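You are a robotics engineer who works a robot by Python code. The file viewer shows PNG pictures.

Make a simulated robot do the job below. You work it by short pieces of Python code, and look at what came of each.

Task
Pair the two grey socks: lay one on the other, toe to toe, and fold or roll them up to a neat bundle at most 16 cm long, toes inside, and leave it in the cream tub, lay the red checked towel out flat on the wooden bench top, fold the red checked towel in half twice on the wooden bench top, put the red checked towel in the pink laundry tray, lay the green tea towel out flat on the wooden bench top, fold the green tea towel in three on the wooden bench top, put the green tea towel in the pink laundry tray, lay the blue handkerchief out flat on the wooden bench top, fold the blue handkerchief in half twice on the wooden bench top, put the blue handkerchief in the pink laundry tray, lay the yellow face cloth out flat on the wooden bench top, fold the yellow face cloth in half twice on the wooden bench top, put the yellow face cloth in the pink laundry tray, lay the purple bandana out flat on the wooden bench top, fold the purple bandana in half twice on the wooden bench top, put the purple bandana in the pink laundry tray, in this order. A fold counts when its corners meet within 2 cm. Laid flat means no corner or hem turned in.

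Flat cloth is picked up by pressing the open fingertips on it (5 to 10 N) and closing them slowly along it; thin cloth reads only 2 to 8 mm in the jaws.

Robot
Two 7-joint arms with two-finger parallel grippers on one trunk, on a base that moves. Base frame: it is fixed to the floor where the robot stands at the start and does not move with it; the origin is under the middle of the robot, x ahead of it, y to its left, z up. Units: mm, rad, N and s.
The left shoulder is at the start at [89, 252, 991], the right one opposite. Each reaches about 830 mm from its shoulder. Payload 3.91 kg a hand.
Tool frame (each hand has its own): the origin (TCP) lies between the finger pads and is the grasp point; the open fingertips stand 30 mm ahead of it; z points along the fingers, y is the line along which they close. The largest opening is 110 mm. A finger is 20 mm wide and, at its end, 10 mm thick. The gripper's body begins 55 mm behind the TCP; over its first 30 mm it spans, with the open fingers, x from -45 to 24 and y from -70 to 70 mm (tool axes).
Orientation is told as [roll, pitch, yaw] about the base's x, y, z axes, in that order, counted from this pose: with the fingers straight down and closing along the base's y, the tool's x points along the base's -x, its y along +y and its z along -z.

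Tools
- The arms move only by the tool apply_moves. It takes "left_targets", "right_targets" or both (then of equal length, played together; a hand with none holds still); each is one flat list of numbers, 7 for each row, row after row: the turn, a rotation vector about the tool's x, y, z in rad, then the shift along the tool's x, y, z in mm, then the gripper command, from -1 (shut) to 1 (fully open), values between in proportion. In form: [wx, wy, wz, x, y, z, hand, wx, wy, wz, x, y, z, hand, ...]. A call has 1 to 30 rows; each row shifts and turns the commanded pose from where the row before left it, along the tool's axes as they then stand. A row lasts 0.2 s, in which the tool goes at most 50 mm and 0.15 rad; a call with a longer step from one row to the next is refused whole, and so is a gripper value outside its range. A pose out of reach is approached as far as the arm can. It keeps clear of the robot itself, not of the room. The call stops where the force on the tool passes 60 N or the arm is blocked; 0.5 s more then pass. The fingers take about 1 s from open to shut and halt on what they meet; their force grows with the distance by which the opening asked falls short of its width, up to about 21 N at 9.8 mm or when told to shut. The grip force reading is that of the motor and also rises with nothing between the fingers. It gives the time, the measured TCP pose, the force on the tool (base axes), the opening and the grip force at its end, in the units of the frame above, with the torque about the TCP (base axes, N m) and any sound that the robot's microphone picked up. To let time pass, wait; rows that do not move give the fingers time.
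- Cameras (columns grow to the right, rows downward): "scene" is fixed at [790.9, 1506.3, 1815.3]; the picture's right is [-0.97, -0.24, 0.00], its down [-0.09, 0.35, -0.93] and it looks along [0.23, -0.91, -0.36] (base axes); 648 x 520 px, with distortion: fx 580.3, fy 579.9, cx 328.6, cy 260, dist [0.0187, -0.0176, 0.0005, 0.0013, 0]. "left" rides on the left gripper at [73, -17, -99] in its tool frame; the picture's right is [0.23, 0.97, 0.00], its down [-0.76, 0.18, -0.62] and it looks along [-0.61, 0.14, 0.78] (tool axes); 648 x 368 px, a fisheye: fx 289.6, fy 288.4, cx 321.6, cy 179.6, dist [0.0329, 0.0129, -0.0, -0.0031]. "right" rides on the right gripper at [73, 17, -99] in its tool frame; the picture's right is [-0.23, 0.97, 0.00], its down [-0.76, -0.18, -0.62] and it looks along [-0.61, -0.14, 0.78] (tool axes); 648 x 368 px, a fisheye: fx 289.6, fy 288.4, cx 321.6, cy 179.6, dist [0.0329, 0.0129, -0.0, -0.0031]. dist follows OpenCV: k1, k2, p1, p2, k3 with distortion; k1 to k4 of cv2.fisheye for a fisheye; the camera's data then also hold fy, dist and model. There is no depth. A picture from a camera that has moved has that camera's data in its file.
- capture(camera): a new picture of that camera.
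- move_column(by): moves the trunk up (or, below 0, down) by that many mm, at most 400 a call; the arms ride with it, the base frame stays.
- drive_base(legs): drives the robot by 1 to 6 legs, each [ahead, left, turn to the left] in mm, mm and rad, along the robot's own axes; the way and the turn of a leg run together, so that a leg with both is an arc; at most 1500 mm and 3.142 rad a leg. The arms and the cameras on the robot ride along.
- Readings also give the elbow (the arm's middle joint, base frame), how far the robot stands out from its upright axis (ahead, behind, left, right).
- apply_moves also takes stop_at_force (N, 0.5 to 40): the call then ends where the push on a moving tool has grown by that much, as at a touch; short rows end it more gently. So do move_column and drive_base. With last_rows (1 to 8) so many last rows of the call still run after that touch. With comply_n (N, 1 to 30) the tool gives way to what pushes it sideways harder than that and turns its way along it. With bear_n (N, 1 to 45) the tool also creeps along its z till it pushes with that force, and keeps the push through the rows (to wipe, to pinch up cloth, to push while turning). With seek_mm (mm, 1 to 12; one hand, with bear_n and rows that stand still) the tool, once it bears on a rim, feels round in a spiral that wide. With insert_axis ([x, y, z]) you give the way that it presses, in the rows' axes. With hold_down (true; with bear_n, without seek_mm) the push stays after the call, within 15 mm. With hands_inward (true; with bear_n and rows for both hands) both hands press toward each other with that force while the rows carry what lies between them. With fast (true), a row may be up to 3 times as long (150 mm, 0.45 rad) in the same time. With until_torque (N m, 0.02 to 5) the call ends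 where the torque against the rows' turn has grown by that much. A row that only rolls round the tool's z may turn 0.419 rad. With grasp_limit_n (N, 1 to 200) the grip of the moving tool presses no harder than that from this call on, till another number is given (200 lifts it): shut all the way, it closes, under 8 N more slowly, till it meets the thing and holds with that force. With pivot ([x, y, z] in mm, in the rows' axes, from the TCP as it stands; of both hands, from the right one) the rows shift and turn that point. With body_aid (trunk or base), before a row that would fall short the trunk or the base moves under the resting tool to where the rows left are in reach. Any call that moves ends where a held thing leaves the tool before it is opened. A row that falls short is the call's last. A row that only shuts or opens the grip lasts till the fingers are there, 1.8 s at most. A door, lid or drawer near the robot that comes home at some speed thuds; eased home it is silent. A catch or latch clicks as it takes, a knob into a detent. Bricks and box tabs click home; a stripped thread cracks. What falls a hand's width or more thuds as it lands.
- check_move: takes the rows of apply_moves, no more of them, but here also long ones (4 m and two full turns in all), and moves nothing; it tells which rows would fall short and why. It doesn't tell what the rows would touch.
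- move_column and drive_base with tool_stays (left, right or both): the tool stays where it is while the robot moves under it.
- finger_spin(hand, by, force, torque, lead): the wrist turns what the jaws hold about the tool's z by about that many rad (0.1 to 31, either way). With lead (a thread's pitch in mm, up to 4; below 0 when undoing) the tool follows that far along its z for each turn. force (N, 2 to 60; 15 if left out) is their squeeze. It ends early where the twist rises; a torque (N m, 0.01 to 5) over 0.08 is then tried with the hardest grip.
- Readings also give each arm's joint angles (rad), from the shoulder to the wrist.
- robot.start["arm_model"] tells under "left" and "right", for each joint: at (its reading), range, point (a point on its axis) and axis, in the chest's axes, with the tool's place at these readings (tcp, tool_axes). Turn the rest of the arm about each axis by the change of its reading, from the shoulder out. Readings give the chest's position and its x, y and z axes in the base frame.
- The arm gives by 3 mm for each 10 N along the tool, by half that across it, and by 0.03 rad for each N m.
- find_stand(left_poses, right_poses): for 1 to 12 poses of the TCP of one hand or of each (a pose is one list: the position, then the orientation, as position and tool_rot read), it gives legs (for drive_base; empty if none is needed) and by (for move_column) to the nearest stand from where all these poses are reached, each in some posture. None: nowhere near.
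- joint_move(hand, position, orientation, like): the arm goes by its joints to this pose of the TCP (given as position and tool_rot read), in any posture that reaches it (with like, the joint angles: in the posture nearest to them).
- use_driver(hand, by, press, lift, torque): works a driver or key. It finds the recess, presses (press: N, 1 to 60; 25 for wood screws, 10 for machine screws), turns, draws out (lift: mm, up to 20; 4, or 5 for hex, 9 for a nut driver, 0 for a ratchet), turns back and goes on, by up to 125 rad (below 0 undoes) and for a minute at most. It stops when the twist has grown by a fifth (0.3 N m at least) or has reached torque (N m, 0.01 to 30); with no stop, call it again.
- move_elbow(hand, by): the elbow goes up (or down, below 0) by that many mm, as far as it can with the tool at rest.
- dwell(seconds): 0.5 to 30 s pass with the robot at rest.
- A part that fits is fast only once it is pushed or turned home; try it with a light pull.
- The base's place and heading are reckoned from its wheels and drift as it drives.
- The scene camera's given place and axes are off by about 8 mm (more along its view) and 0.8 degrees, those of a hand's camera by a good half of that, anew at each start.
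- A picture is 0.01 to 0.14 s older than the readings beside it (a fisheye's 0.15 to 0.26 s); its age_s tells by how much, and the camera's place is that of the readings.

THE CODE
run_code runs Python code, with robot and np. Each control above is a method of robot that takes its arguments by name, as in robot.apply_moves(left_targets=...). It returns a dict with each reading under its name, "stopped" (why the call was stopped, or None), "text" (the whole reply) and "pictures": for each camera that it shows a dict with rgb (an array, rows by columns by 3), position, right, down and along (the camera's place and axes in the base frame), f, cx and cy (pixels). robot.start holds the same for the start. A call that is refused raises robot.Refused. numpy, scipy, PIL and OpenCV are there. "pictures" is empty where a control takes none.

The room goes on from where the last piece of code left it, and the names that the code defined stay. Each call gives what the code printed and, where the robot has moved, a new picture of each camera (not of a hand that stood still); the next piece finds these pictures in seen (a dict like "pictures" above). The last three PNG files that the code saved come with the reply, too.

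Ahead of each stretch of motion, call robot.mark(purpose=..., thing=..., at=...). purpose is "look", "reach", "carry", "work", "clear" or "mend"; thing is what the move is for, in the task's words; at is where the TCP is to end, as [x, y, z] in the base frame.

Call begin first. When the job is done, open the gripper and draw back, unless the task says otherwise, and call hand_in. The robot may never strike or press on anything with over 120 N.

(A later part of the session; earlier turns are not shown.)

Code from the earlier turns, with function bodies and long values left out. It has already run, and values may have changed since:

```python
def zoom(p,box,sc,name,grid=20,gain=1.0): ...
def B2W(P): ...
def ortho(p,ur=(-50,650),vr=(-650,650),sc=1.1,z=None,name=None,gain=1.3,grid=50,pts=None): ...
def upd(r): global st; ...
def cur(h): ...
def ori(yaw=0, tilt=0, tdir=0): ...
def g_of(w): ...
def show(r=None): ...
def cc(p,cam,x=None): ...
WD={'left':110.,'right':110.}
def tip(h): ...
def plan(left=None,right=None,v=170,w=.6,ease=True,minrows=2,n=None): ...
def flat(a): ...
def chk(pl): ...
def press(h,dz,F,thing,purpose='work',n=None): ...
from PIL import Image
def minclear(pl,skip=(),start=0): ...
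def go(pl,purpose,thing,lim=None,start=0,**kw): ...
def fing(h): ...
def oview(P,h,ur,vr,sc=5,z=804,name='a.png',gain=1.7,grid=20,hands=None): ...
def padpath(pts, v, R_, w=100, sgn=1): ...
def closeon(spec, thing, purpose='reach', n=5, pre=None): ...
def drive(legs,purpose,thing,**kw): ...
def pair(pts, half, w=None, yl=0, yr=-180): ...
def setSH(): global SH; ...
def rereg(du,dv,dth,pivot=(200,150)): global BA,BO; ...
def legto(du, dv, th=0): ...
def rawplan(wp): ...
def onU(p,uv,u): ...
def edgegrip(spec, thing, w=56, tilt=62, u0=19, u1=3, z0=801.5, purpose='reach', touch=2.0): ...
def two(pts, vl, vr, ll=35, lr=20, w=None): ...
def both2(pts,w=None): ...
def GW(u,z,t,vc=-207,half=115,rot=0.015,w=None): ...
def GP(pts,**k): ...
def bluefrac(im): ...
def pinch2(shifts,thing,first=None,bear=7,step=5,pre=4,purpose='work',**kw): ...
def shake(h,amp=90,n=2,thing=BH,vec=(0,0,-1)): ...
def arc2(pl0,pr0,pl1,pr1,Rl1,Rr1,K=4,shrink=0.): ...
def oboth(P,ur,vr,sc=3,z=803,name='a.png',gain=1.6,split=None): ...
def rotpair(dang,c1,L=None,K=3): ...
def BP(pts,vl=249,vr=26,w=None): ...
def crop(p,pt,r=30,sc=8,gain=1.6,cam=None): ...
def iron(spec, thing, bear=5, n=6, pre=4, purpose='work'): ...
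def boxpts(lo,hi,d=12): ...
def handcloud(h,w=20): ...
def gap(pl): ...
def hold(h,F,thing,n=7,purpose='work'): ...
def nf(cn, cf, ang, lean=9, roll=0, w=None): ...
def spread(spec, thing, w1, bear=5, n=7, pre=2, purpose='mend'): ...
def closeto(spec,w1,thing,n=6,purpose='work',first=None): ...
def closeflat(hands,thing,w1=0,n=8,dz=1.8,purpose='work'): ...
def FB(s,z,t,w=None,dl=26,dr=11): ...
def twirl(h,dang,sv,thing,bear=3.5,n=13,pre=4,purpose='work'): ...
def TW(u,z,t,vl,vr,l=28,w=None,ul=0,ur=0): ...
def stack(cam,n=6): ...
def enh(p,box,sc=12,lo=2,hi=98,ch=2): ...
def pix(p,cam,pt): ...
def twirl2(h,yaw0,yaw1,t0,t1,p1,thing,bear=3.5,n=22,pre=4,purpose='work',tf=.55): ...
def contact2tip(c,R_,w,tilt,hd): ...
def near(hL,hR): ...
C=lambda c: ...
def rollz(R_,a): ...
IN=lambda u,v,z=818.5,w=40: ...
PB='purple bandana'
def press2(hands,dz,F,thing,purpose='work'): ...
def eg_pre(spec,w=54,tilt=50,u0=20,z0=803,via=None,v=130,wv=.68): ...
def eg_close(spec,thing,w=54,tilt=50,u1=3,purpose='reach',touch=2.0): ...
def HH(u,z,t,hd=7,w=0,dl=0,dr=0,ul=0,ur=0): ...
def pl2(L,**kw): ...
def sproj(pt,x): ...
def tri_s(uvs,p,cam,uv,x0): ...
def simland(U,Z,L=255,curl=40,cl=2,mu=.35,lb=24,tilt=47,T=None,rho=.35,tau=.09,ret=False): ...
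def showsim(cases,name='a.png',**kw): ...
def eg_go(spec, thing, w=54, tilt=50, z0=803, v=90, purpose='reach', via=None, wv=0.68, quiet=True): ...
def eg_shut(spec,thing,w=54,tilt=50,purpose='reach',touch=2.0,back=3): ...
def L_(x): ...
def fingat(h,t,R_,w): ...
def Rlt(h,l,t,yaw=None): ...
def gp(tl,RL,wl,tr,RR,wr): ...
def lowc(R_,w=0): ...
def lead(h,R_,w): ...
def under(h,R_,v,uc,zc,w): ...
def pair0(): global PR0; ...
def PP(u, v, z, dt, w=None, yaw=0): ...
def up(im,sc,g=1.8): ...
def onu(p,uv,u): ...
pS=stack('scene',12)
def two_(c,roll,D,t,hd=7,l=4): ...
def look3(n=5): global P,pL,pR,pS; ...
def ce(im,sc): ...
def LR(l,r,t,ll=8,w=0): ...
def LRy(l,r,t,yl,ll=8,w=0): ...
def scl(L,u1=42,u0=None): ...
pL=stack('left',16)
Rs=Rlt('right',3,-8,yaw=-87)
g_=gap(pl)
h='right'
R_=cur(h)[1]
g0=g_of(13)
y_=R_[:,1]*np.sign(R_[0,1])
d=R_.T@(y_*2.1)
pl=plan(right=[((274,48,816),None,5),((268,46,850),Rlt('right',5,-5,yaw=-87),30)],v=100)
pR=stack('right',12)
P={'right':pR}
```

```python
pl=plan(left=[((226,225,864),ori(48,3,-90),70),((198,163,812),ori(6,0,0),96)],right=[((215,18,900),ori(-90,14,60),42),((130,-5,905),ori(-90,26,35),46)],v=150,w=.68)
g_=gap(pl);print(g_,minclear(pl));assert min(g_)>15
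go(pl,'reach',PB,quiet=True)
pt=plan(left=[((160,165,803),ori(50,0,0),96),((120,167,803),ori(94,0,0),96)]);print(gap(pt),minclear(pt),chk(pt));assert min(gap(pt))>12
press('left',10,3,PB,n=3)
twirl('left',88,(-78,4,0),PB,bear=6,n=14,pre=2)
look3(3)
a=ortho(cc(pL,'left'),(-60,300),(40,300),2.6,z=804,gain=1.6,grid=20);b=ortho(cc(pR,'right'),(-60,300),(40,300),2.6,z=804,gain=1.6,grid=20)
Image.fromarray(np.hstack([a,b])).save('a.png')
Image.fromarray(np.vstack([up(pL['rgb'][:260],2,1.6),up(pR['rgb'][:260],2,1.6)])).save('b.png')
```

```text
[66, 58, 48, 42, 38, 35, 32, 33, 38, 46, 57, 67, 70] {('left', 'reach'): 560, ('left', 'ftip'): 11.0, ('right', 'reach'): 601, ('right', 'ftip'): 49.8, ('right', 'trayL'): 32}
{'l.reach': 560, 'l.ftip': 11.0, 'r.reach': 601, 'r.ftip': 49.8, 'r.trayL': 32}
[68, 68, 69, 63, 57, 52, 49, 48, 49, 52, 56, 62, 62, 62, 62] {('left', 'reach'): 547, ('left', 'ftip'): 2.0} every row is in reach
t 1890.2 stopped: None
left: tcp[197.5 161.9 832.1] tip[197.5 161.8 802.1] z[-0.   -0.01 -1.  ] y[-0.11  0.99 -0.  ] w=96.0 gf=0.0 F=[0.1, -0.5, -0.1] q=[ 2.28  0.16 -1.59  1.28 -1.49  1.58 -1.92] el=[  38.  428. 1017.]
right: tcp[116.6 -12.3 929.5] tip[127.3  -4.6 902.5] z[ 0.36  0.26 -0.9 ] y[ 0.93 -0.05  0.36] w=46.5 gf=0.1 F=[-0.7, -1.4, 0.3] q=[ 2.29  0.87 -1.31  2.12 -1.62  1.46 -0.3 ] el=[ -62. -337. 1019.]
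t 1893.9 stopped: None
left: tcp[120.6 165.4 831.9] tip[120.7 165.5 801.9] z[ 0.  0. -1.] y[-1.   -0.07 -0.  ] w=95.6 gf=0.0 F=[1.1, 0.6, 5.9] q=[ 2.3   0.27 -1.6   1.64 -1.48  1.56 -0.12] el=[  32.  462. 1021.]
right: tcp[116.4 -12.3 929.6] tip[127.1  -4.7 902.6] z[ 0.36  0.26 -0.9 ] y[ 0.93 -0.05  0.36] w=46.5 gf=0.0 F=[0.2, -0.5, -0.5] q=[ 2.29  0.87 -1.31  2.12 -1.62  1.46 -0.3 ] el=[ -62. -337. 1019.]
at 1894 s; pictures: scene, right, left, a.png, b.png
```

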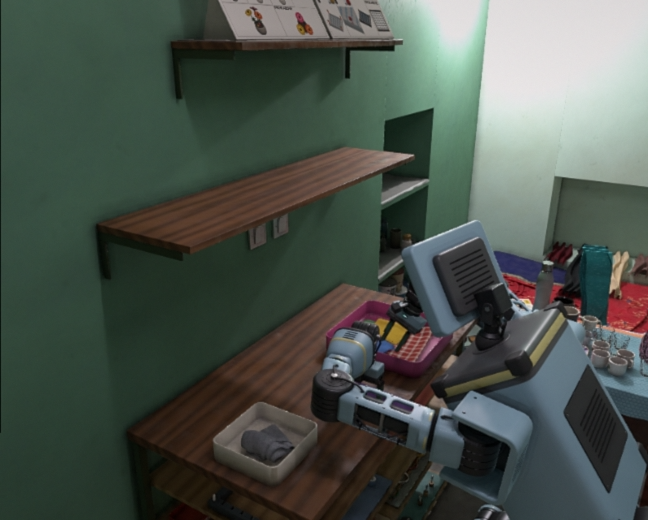

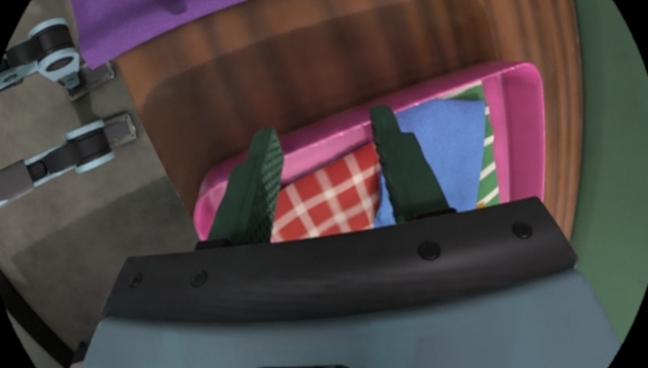

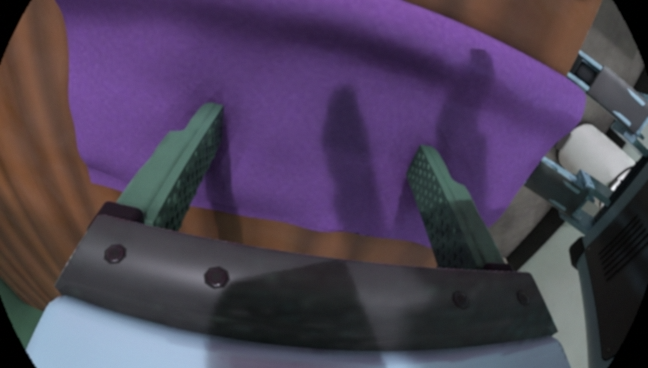

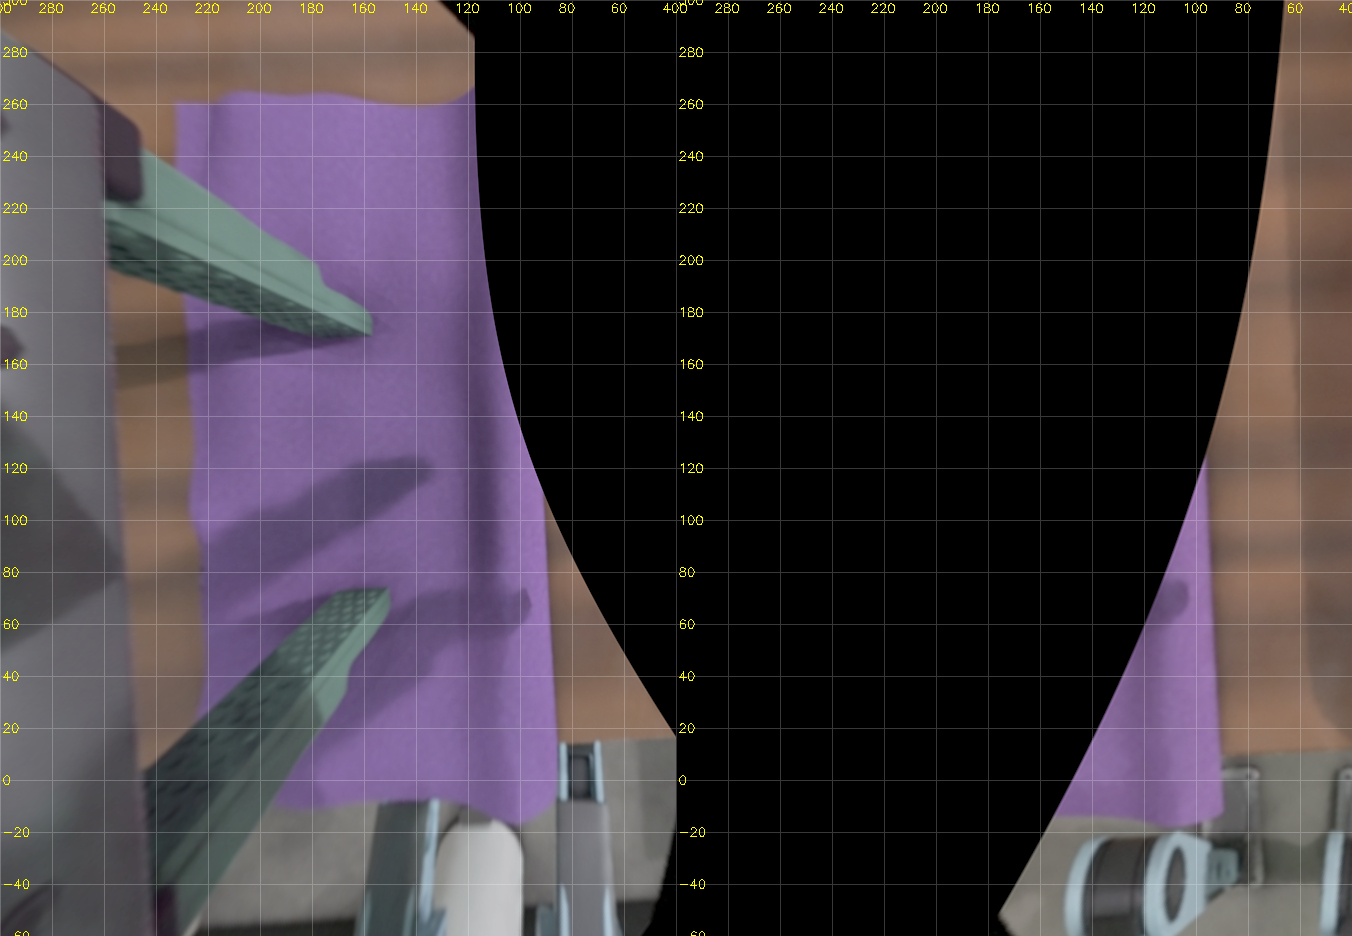

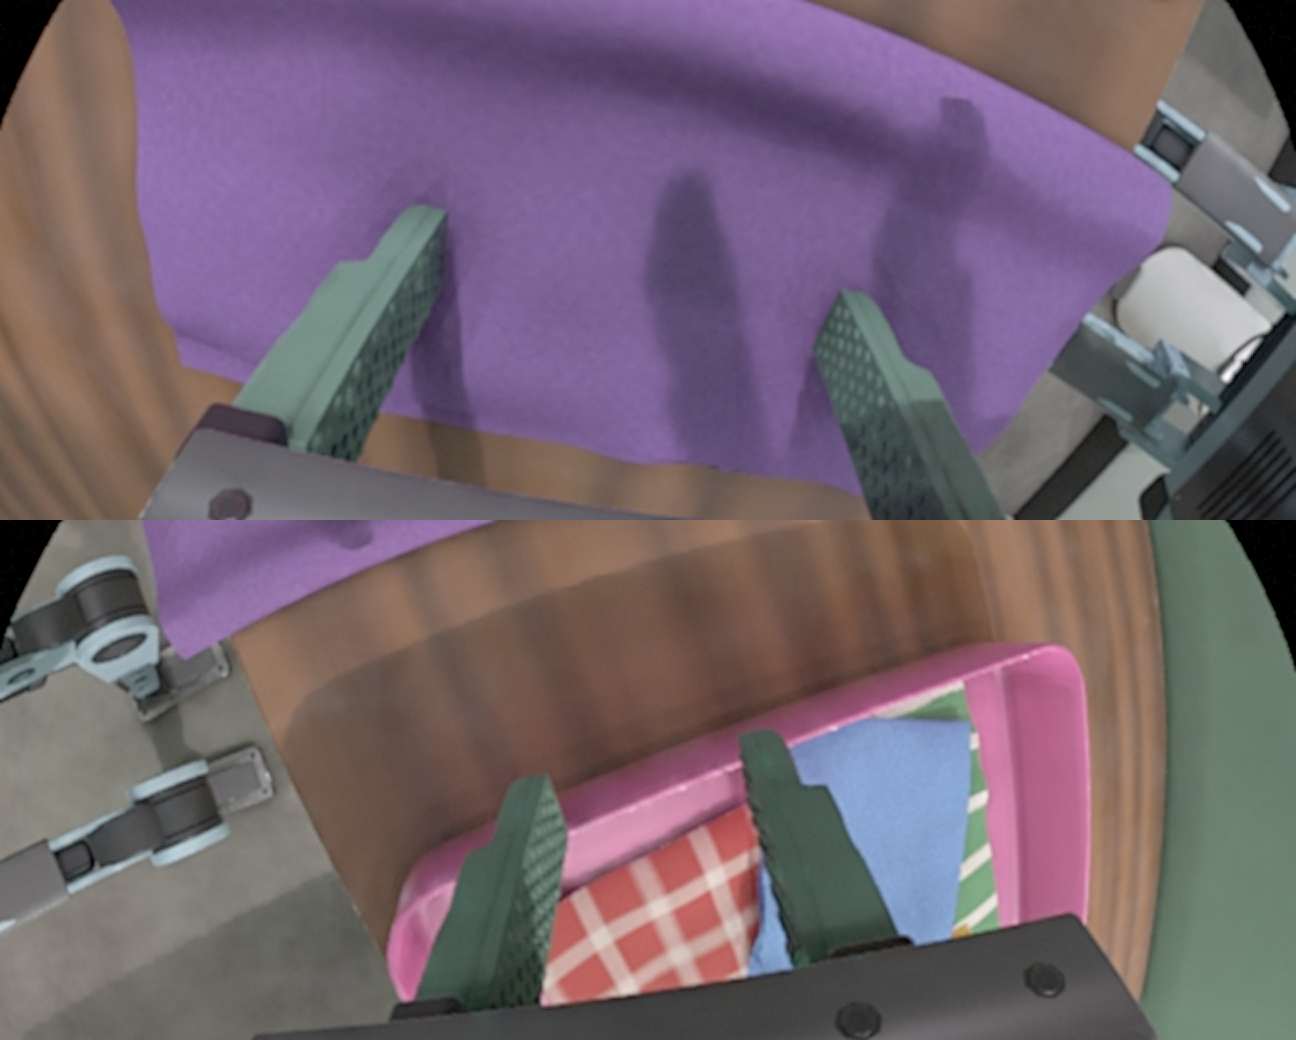

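```python
pl=plan(left=[((121,166,828),None,90),((120,222,878),ori(90,14,-55),56)],v=170);g_=gap(pl);assert min(g_)>15,g_
go(pl,'clear',PB,quiet=True)
drive([legto(-222,0)],'reach',PB)
W_=[TW(-25,866,35,226,72,l=23,w=52),TW(-28,818,48,209,101,l=25,w=52)]
pl=pl2(W_,v=130,w=.7);g_=gap(pl);print(g_);assert min(g_)>12
go(pl,'reach',PB,lim=dict(ftip=-40))
look3(4)
a=ortho(cc(pL,'left'),(-60,100),(60,260),4,z=802,gain=1.6,grid=20);b=ortho(cc(pR,'right'),(-60,100),(60,260),4,z=802,gain=1.6,grid=20)
Image.fromarray(np.hstack([a,b])).save('a.png')
Image.fromarray(np.vstack([up(pL['rgb'][:240,140:520],3,1.6),up(pR['rgb'][:240,140:520],3,1.6)])).save('b.png')
```

```text
{'l.reach': 479, 'l.ftip': 10.2}
base offset [-217.1   -0.1] heading 0.001 dz 0
t 1896.9 stopped: None
left: tcp[  0.4 229.5 905.1] tip[  4.8 223.6 876. ] z[ 0.15 -0.2  -0.97] y[-0.99 -0.03 -0.14] w=55.9 gf=0.1 F=[-0.3, -0.4, 0.8] q=[ 2.35  0.57 -1.45  1.91 -1.48  1.49 -0.21] el=[-121.  555. 1041.]
right: tcp[  4.8 -10.4 930.7] tip[ 15.5  -2.7 903.8] z[ 0.36  0.26 -0.9 ] y[ 0.93 -0.05  0.36] w=46.5 gf=0.0 F=[0.2, -0.1, 0.0] q=[ 2.29  0.87 -1.31  2.12 -1.62  1.45 -0.3 ] el=[-173. -336. 1020.]
[90, 83, 74, 68, 62, 47, 33, 29]
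{'l.reach': 403, 'l.ftip': -12.6, 'r.reach': 354, 'r.ftip': -12.6, 'r.trayN': 54, 'r.trayL': 51}
rows 8
t 1899.6 stopped: None
left: tcp[-46.2 221.5 835.9] tip[-26.1 208.7 817.7] z[ 0.67 -0.43 -0.61] y[-0.67 -0.   -0.74] w=52.9 gf=0.1 F=[0.5, 0.0, 0.5] q=[ 2.08  0.76 -1.61  2.5  -2.61  1.25  0.12] el=[-151.  611.  958.]
right: tcp[-47.5  86.9 836.4] tip[-27.5  99.7 818.1] z[ 0.67  0.43 -0.61] y[0.67 0.   0.74] w=52.6 gf=0.1 F=[-0.1, -0.6, 0.7] q=[ 2.    0.73 -1.53  2.5  -2.61  1.31  0.08] el=[-147. -300.  939.]
at 1900 s; pictures: scene, right, left, a.png, b.png
```

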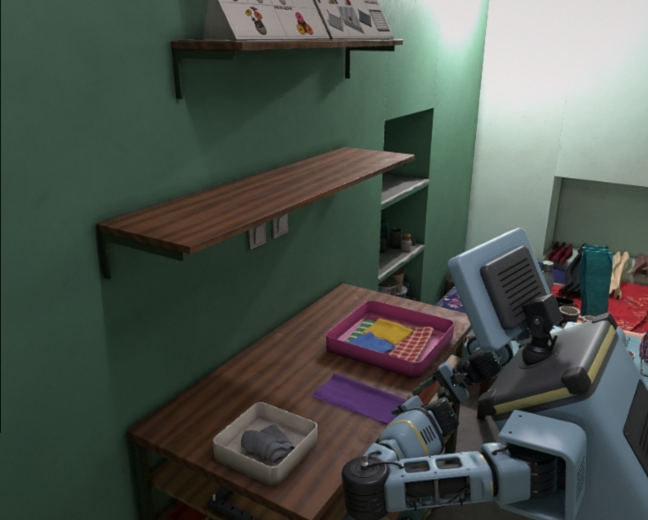

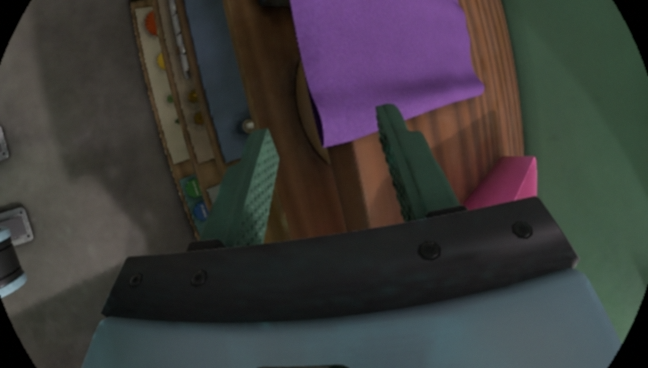

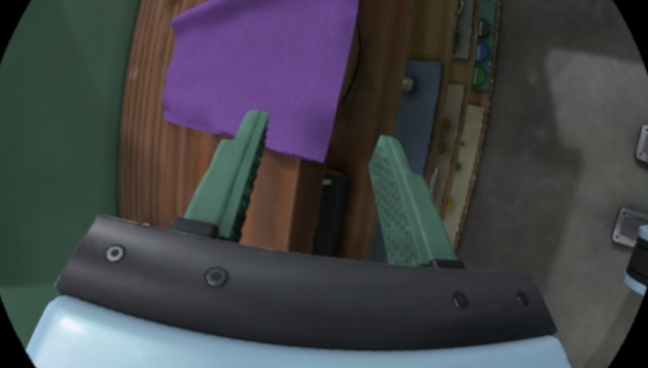

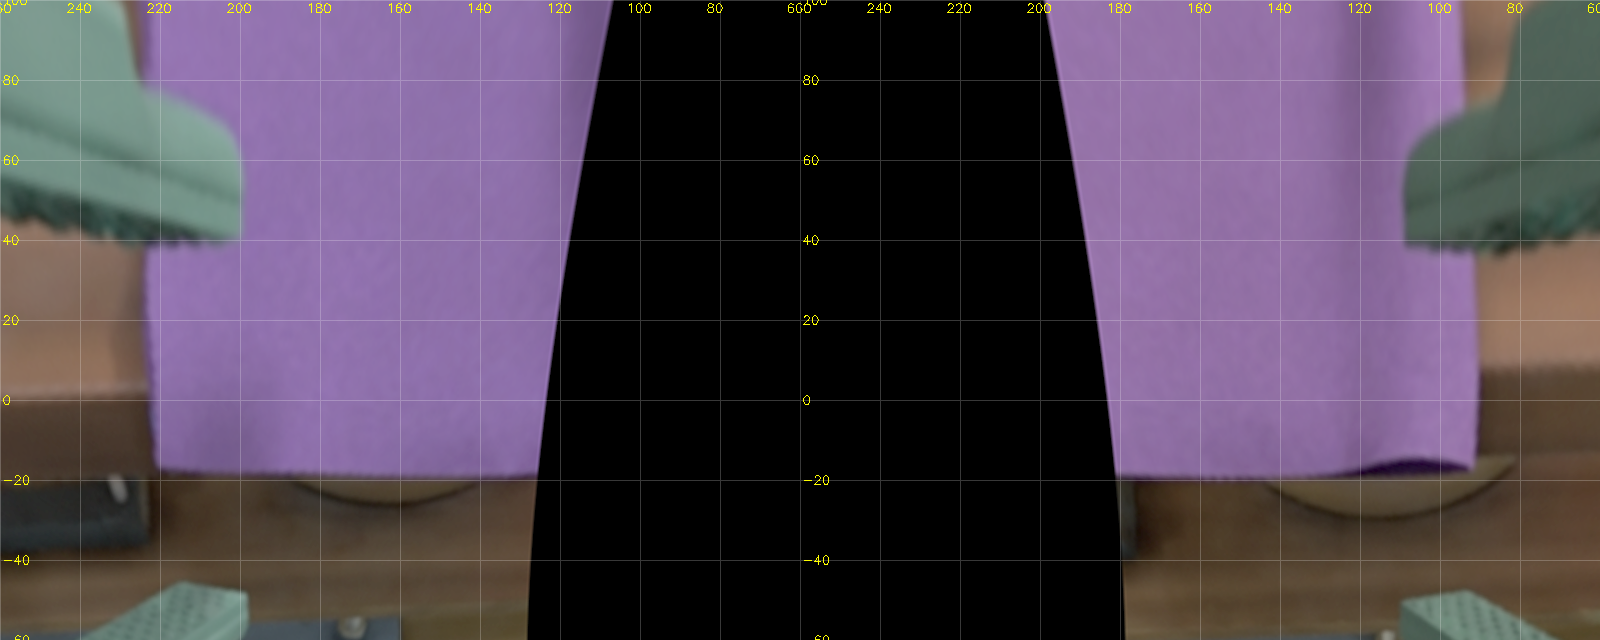

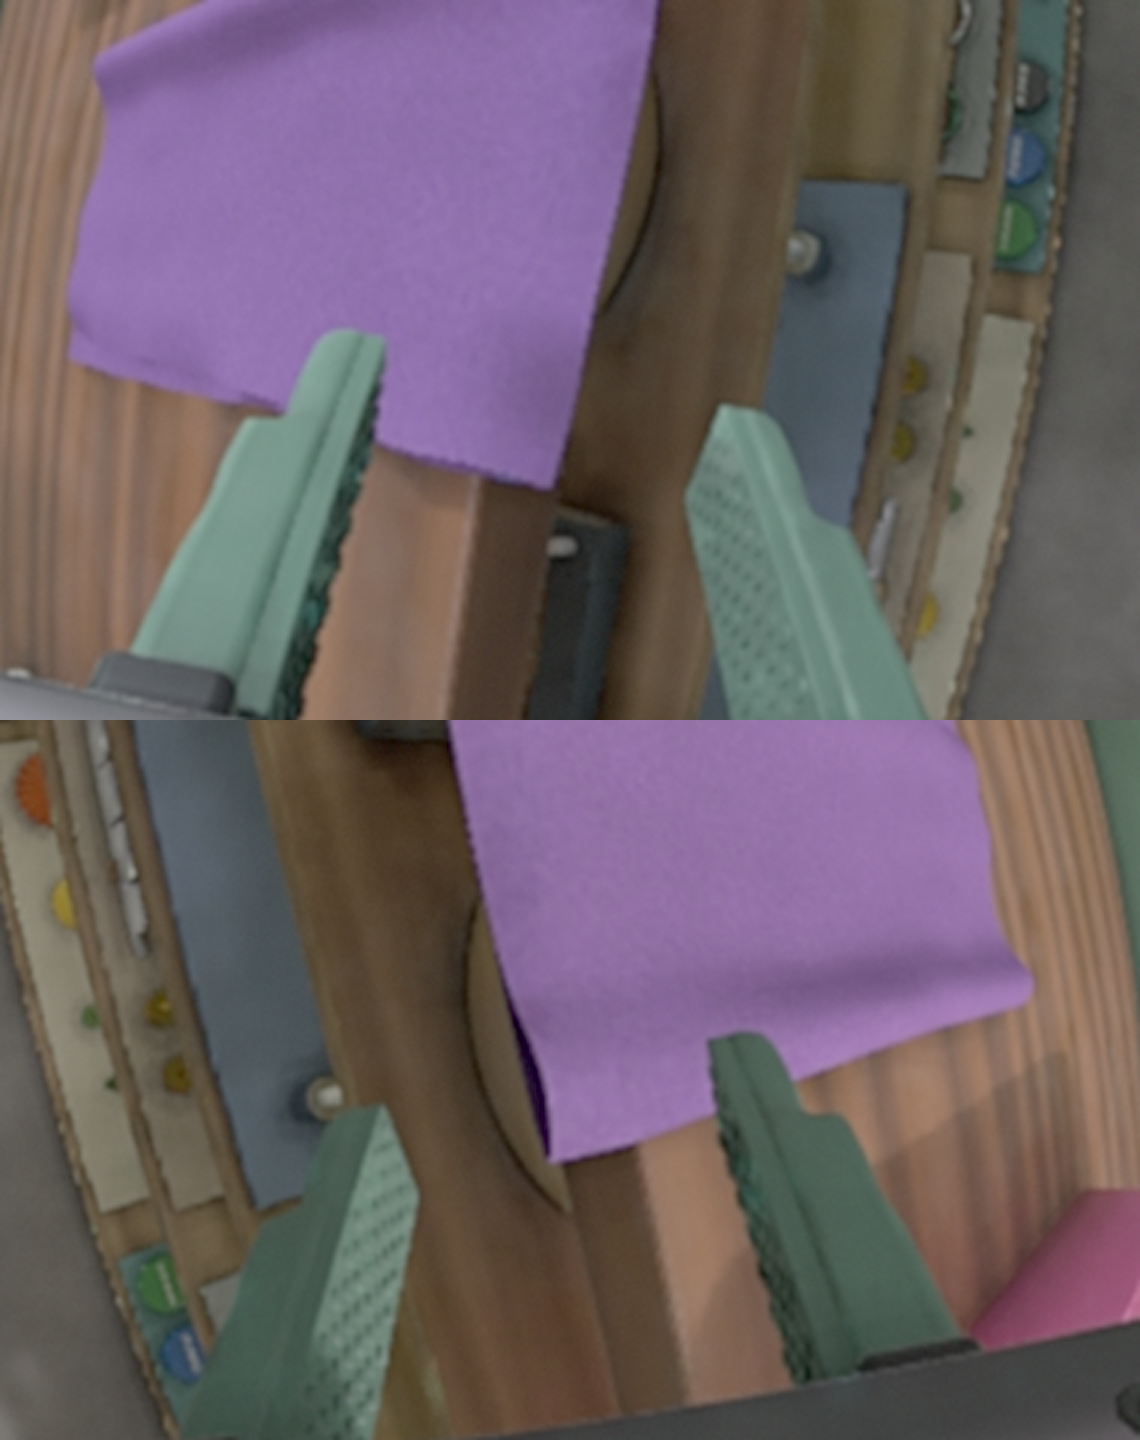

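```python
RL=Rlt('left',25,52);RR=Rlt('right',25,52)
pl=plan(left=[under('left',RL,205,-16,783,54),under('left',RL,204.5,0.5,783,54),under('left',RL,204.5,0.5,795,40),under('left',RL,204.5,0.5,804,28)],
        right=[under('right',RR,105,-16,783,54),under('right',RR,107,3,783,54),under('right',RR,107,3,795,40),under('right',RR,107,3,804,28)],v=60,w=.6)
g_=gap(pl);print(g_);assert min(g_)>10
go(pl,'reach',PB,lim=dict(ftip=-45))
look3(2)
Image.fromarray(np.vstack([up(pL['rgb'][:240,140:520],3,1.6),up(pR['rgb'][:240,140:520],3,1.6)])).save('b.png')
```

```text
[29, 25, 21, 19, 18, 18, 18]
{'l.reach': 288, 'l.ftip': -25.9, 'r.reach': 295, 'r.bench': 58, 'r.ftip': -25.9}
rows 7
t 1901.4 stopped: None
left: tcp[-16.9 218.1 833.2] tip[  4.5 205.5 816.4] z[ 0.71 -0.42 -0.56] y[-0.62  0.01 -0.79] w=27.9 gf=0.1 F=[0.6, 0.2, -0.2] q=[ 2.07  0.74 -1.63  2.41 -2.69  1.2   0.08] el=[-147.  605.  956.]
right: tcp[-15.   95.8 834.5] tip[  6.5 108.3 817.8] z[ 0.72  0.42 -0.56] y[ 0.61 -0.    0.79] w=28.2 gf=0.1 F=[-0.1, -0.2, 0.8] q=[ 1.99  0.7  -1.55  2.4  -2.7   1.26  0.05] el=[-142. -292.  936.]
at 1901 s; pictures: scene, right, left, b.png
```

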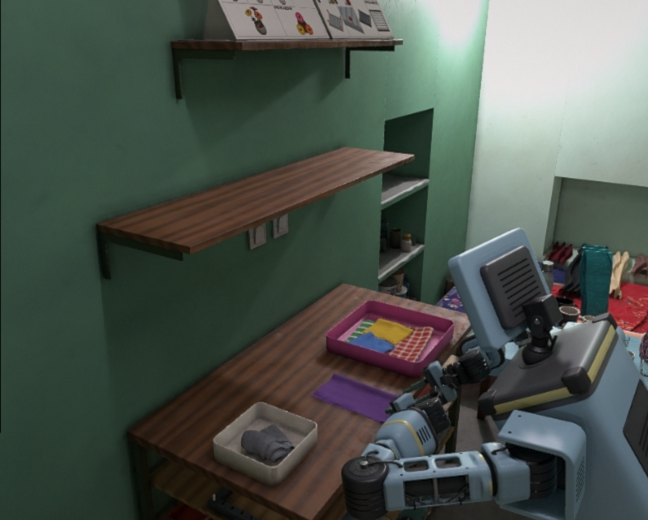

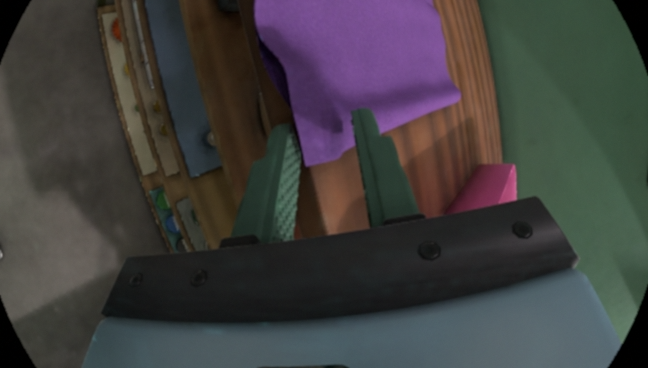

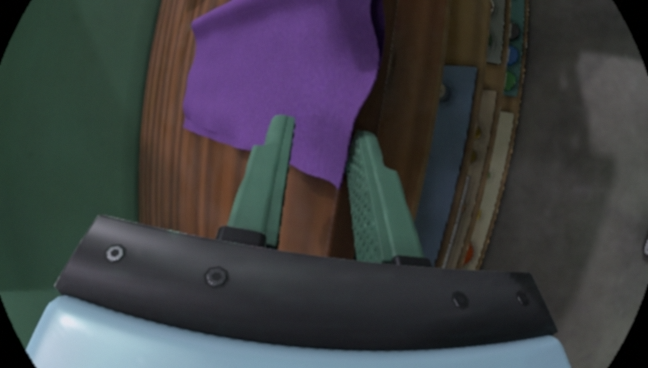

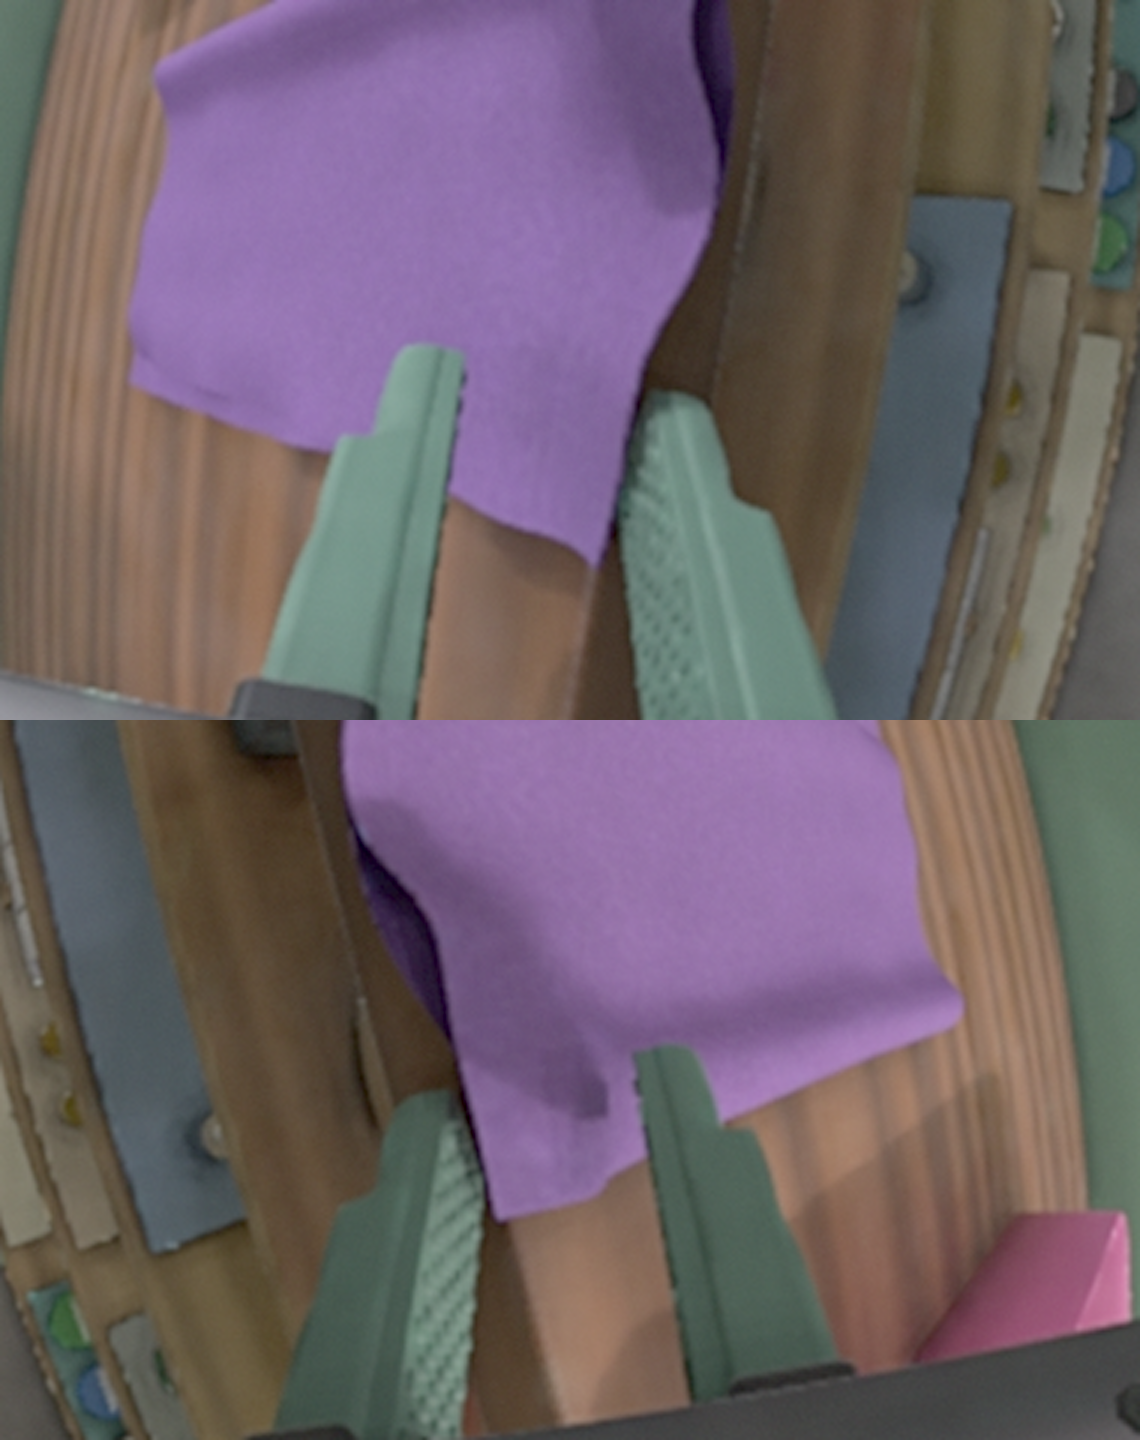

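```python
sh={h:-cur(h)[1][:,1]*np.sign(cur(h)[1][2,1])*(28-3)/2+np.array([2,0,2]) for h in('left','right')}
closeon(sh,PB,n=4)
look3(4)
Image.fromarray(np.vstack([ce(pL['rgb'][40:220,200:420],5)[:,:1100],ce(pR['rgb'][40:220,220:440],5)[:,:1100]])).save('b.png')
a=ortho(cc(pL,'left'),(-40,300),(60,260),3,z=804,gain=1.6,grid=20);b=ortho(cc(pR,'right'),(-40,300),(60,260),3,z=804,gain=1.6,grid=20)
Image.fromarray(np.hstack([a,b])).save('a.png')
for h,p in(('left',pL),('right',pR)):
    R_=cur(h)[1];print(h,[np.round(pix(p,h,tip(h)-d*R_[:,2]+10*R_[:,0])) for d in(0,10,20,30)])
```

```text
t 1903.2 stopped: None
left: tcp[-20.7 217.1 826. ] tip[  0.7 204.5 809.2] z[ 0.71 -0.42 -0.56] y[-0.62  0.01 -0.79] w=2.1 gf=21.3 F=[0.4, -1.4, 1.6] q=[ 2.04  0.74 -1.64  2.43 -2.73  1.21  0.09] el=[-152.  606.  949.]
right: tcp[-19.6  94.9 827.1] tip[  1.9 107.4 810.4] z[ 0.72  0.42 -0.56] y[ 0.61 -0.    0.79] w=2.0 gf=18.3 F=[-0.2, -0.3, 0.1] q=[ 1.97  0.7  -1.56  2.41 -2.73  1.27  0.06] el=[-141. -295.  927.]
left [array([328., 127.]), array([328., 138.]), array([329., 150.]), array([329., 164.])]
right [array([317., 114.]), array([317., 124.]), array([316., 135.]), array([316., 147.])]
at 1903 s; pictures: scene, right, left, b.png, a.png
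```

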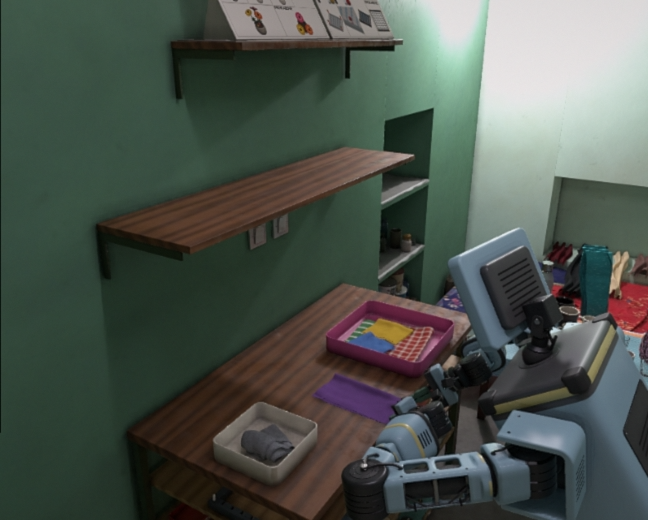

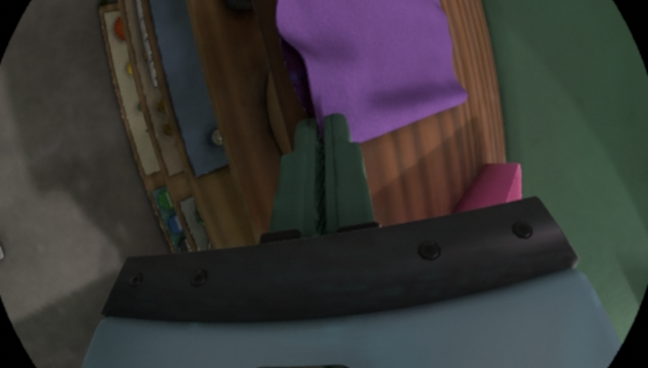

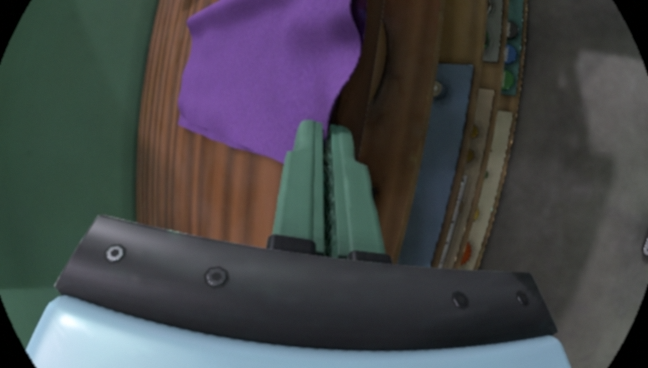

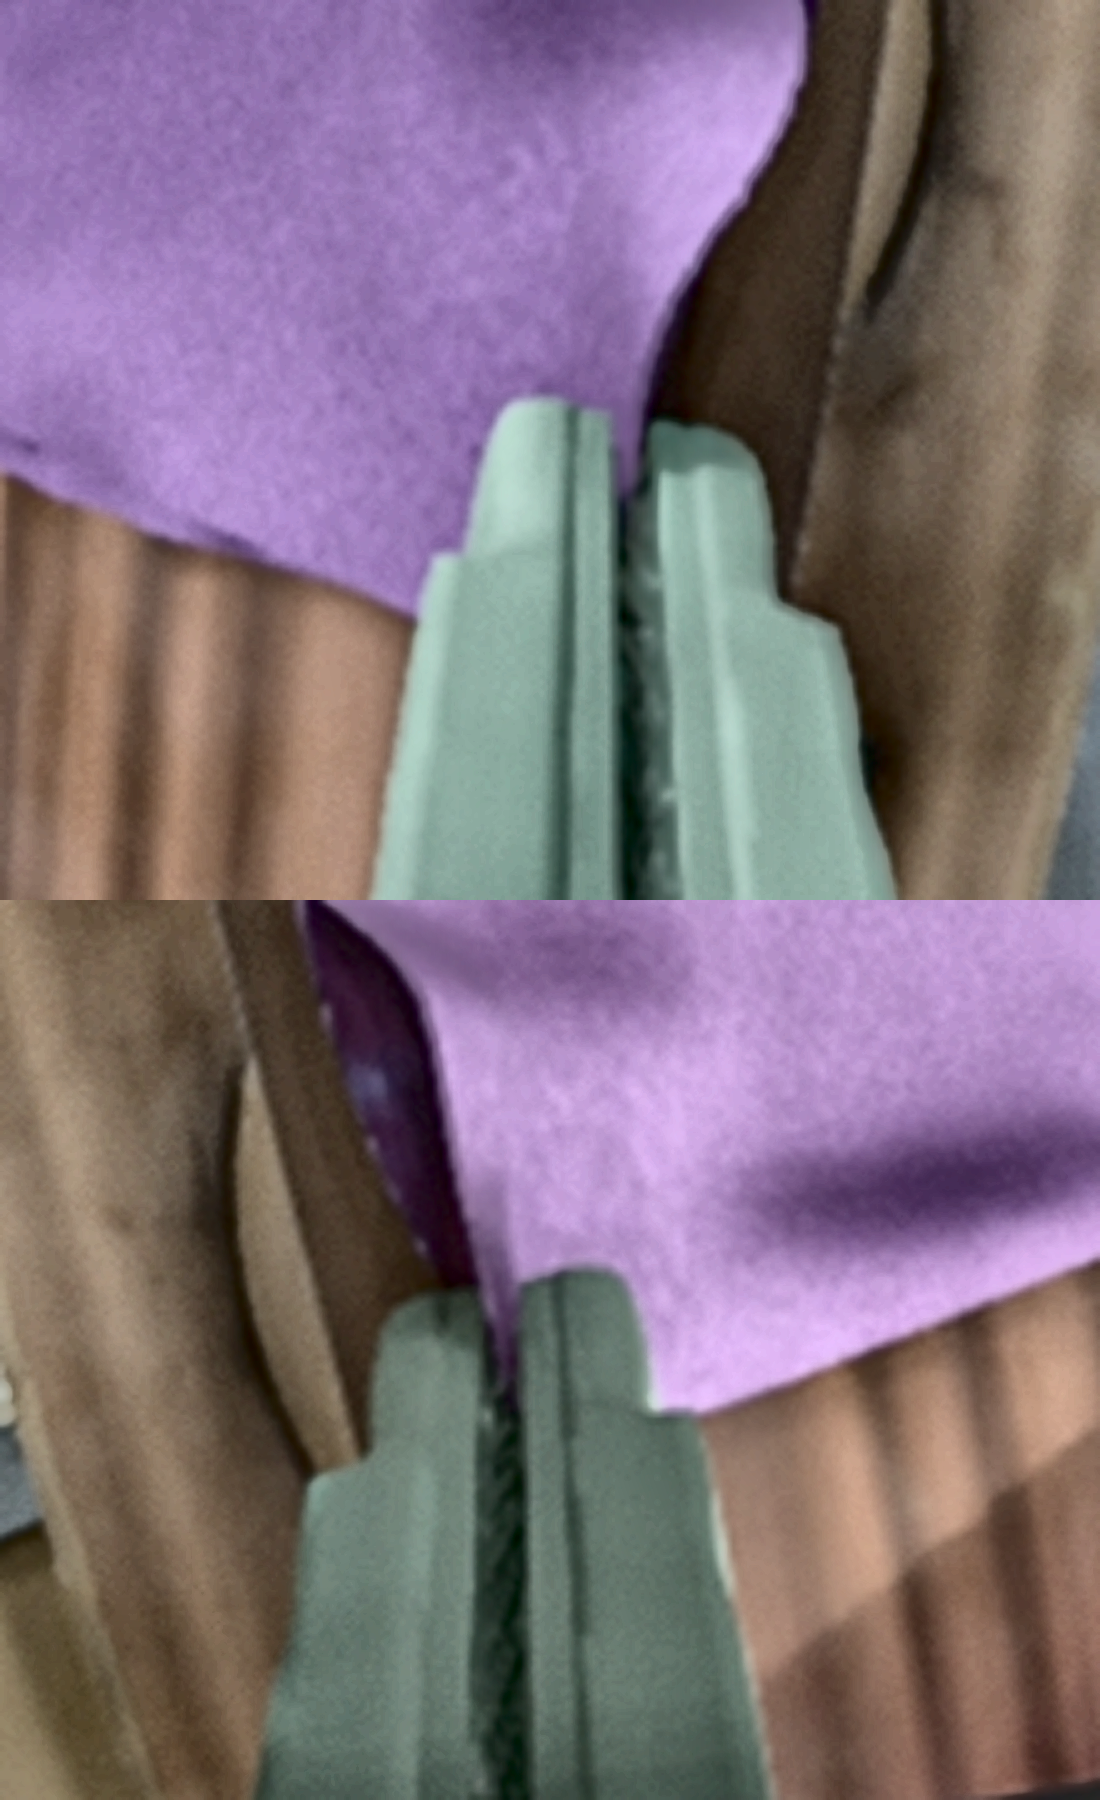

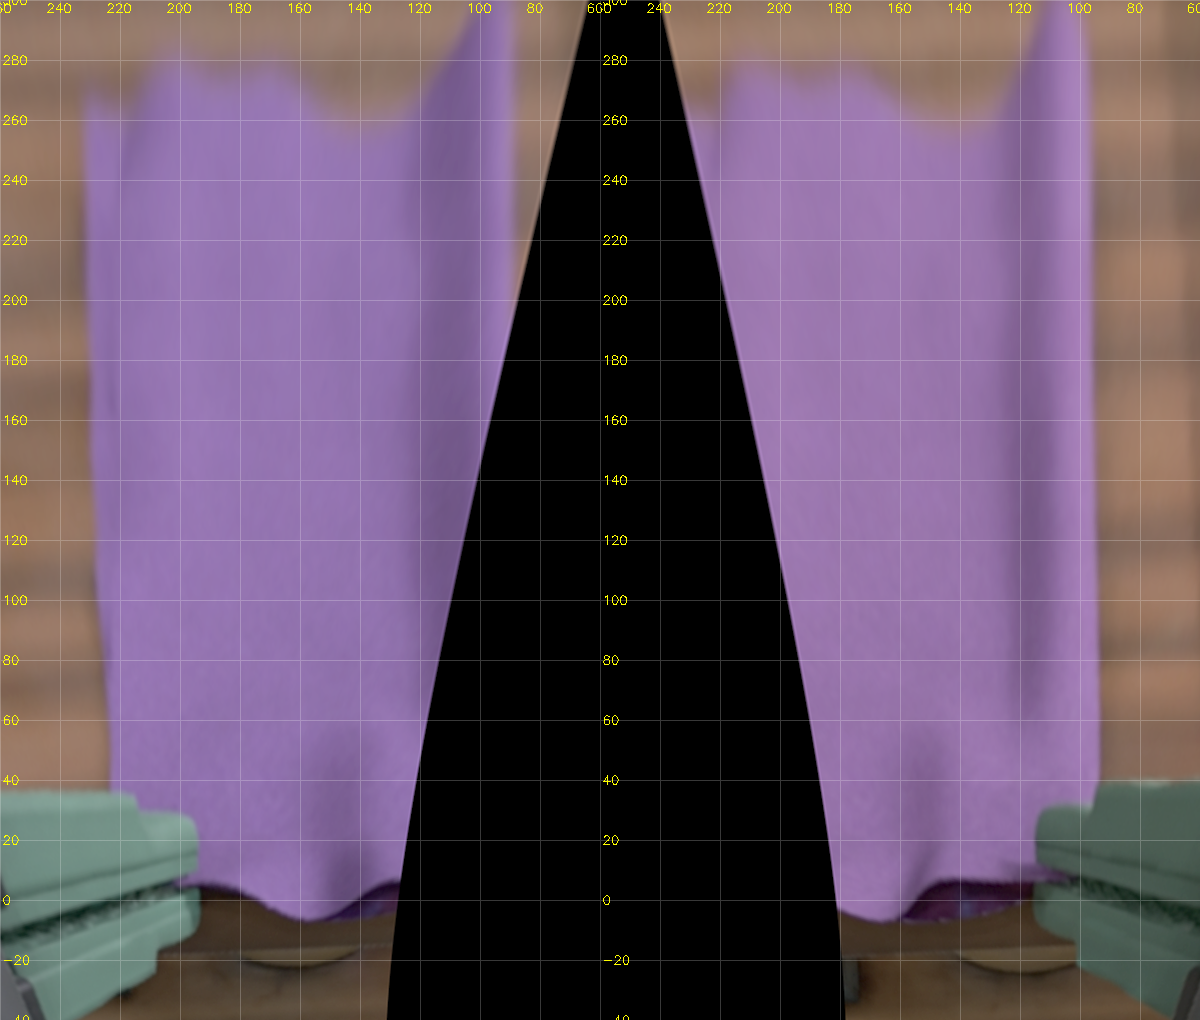

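```python
vl,vr=205.5,106.5
pl=pl2([TW(16,826,49,vl,vr,l=25,w=0,ur=2),TW(40,850,41,vl+1,vr+.5,l=25,w=0,ur=3)],v=110)
go(pl,'work',PB,lim=dict(ftip=-10))
look3(4)
Image.fromarray(np.vstack([ce(pL['rgb'][0:220,200:470],4.4),ce(pR['rgb'][0:220,180:450],4.4)])).save('b.png')
zoom(pS,(300,360,420,440),8,'c.png',gain=1.9,grid=10)
```

```text
{'l.reach': 331, 'l.ftip': 1.6, 'r.reach': 338, 'r.ftip': 2.4}
rows 5
t 1905.3 stopped: None
left: tcp[ 21.2 219.8 871. ] tip[ 39.1 207.2 850.5] z[ 0.6  -0.42 -0.68] y[-0.76 -0.01 -0.66] w=2.1 gf=21.0 F=[-0.1, -0.1, 0.8] q=[ 2.22  0.74 -1.56  2.24 -2.23  1.1  -0.06] el=[-146.  604.  996.]
right: tcp[ 25.   95.1 870.2] tip[ 42.8 107.9 849.7] z[ 0.59  0.43 -0.68] y[ 0.75 -0.    0.66] w=2.0 gf=18.6 F=[1.1, 0.2, 0.2] q=[ 2.14  0.69 -1.47  2.21 -2.25  1.16 -0.1 ] el=[-132. -288.  974.]
at 1905 s; pictures: scene, right, left, b.png, c.png
```

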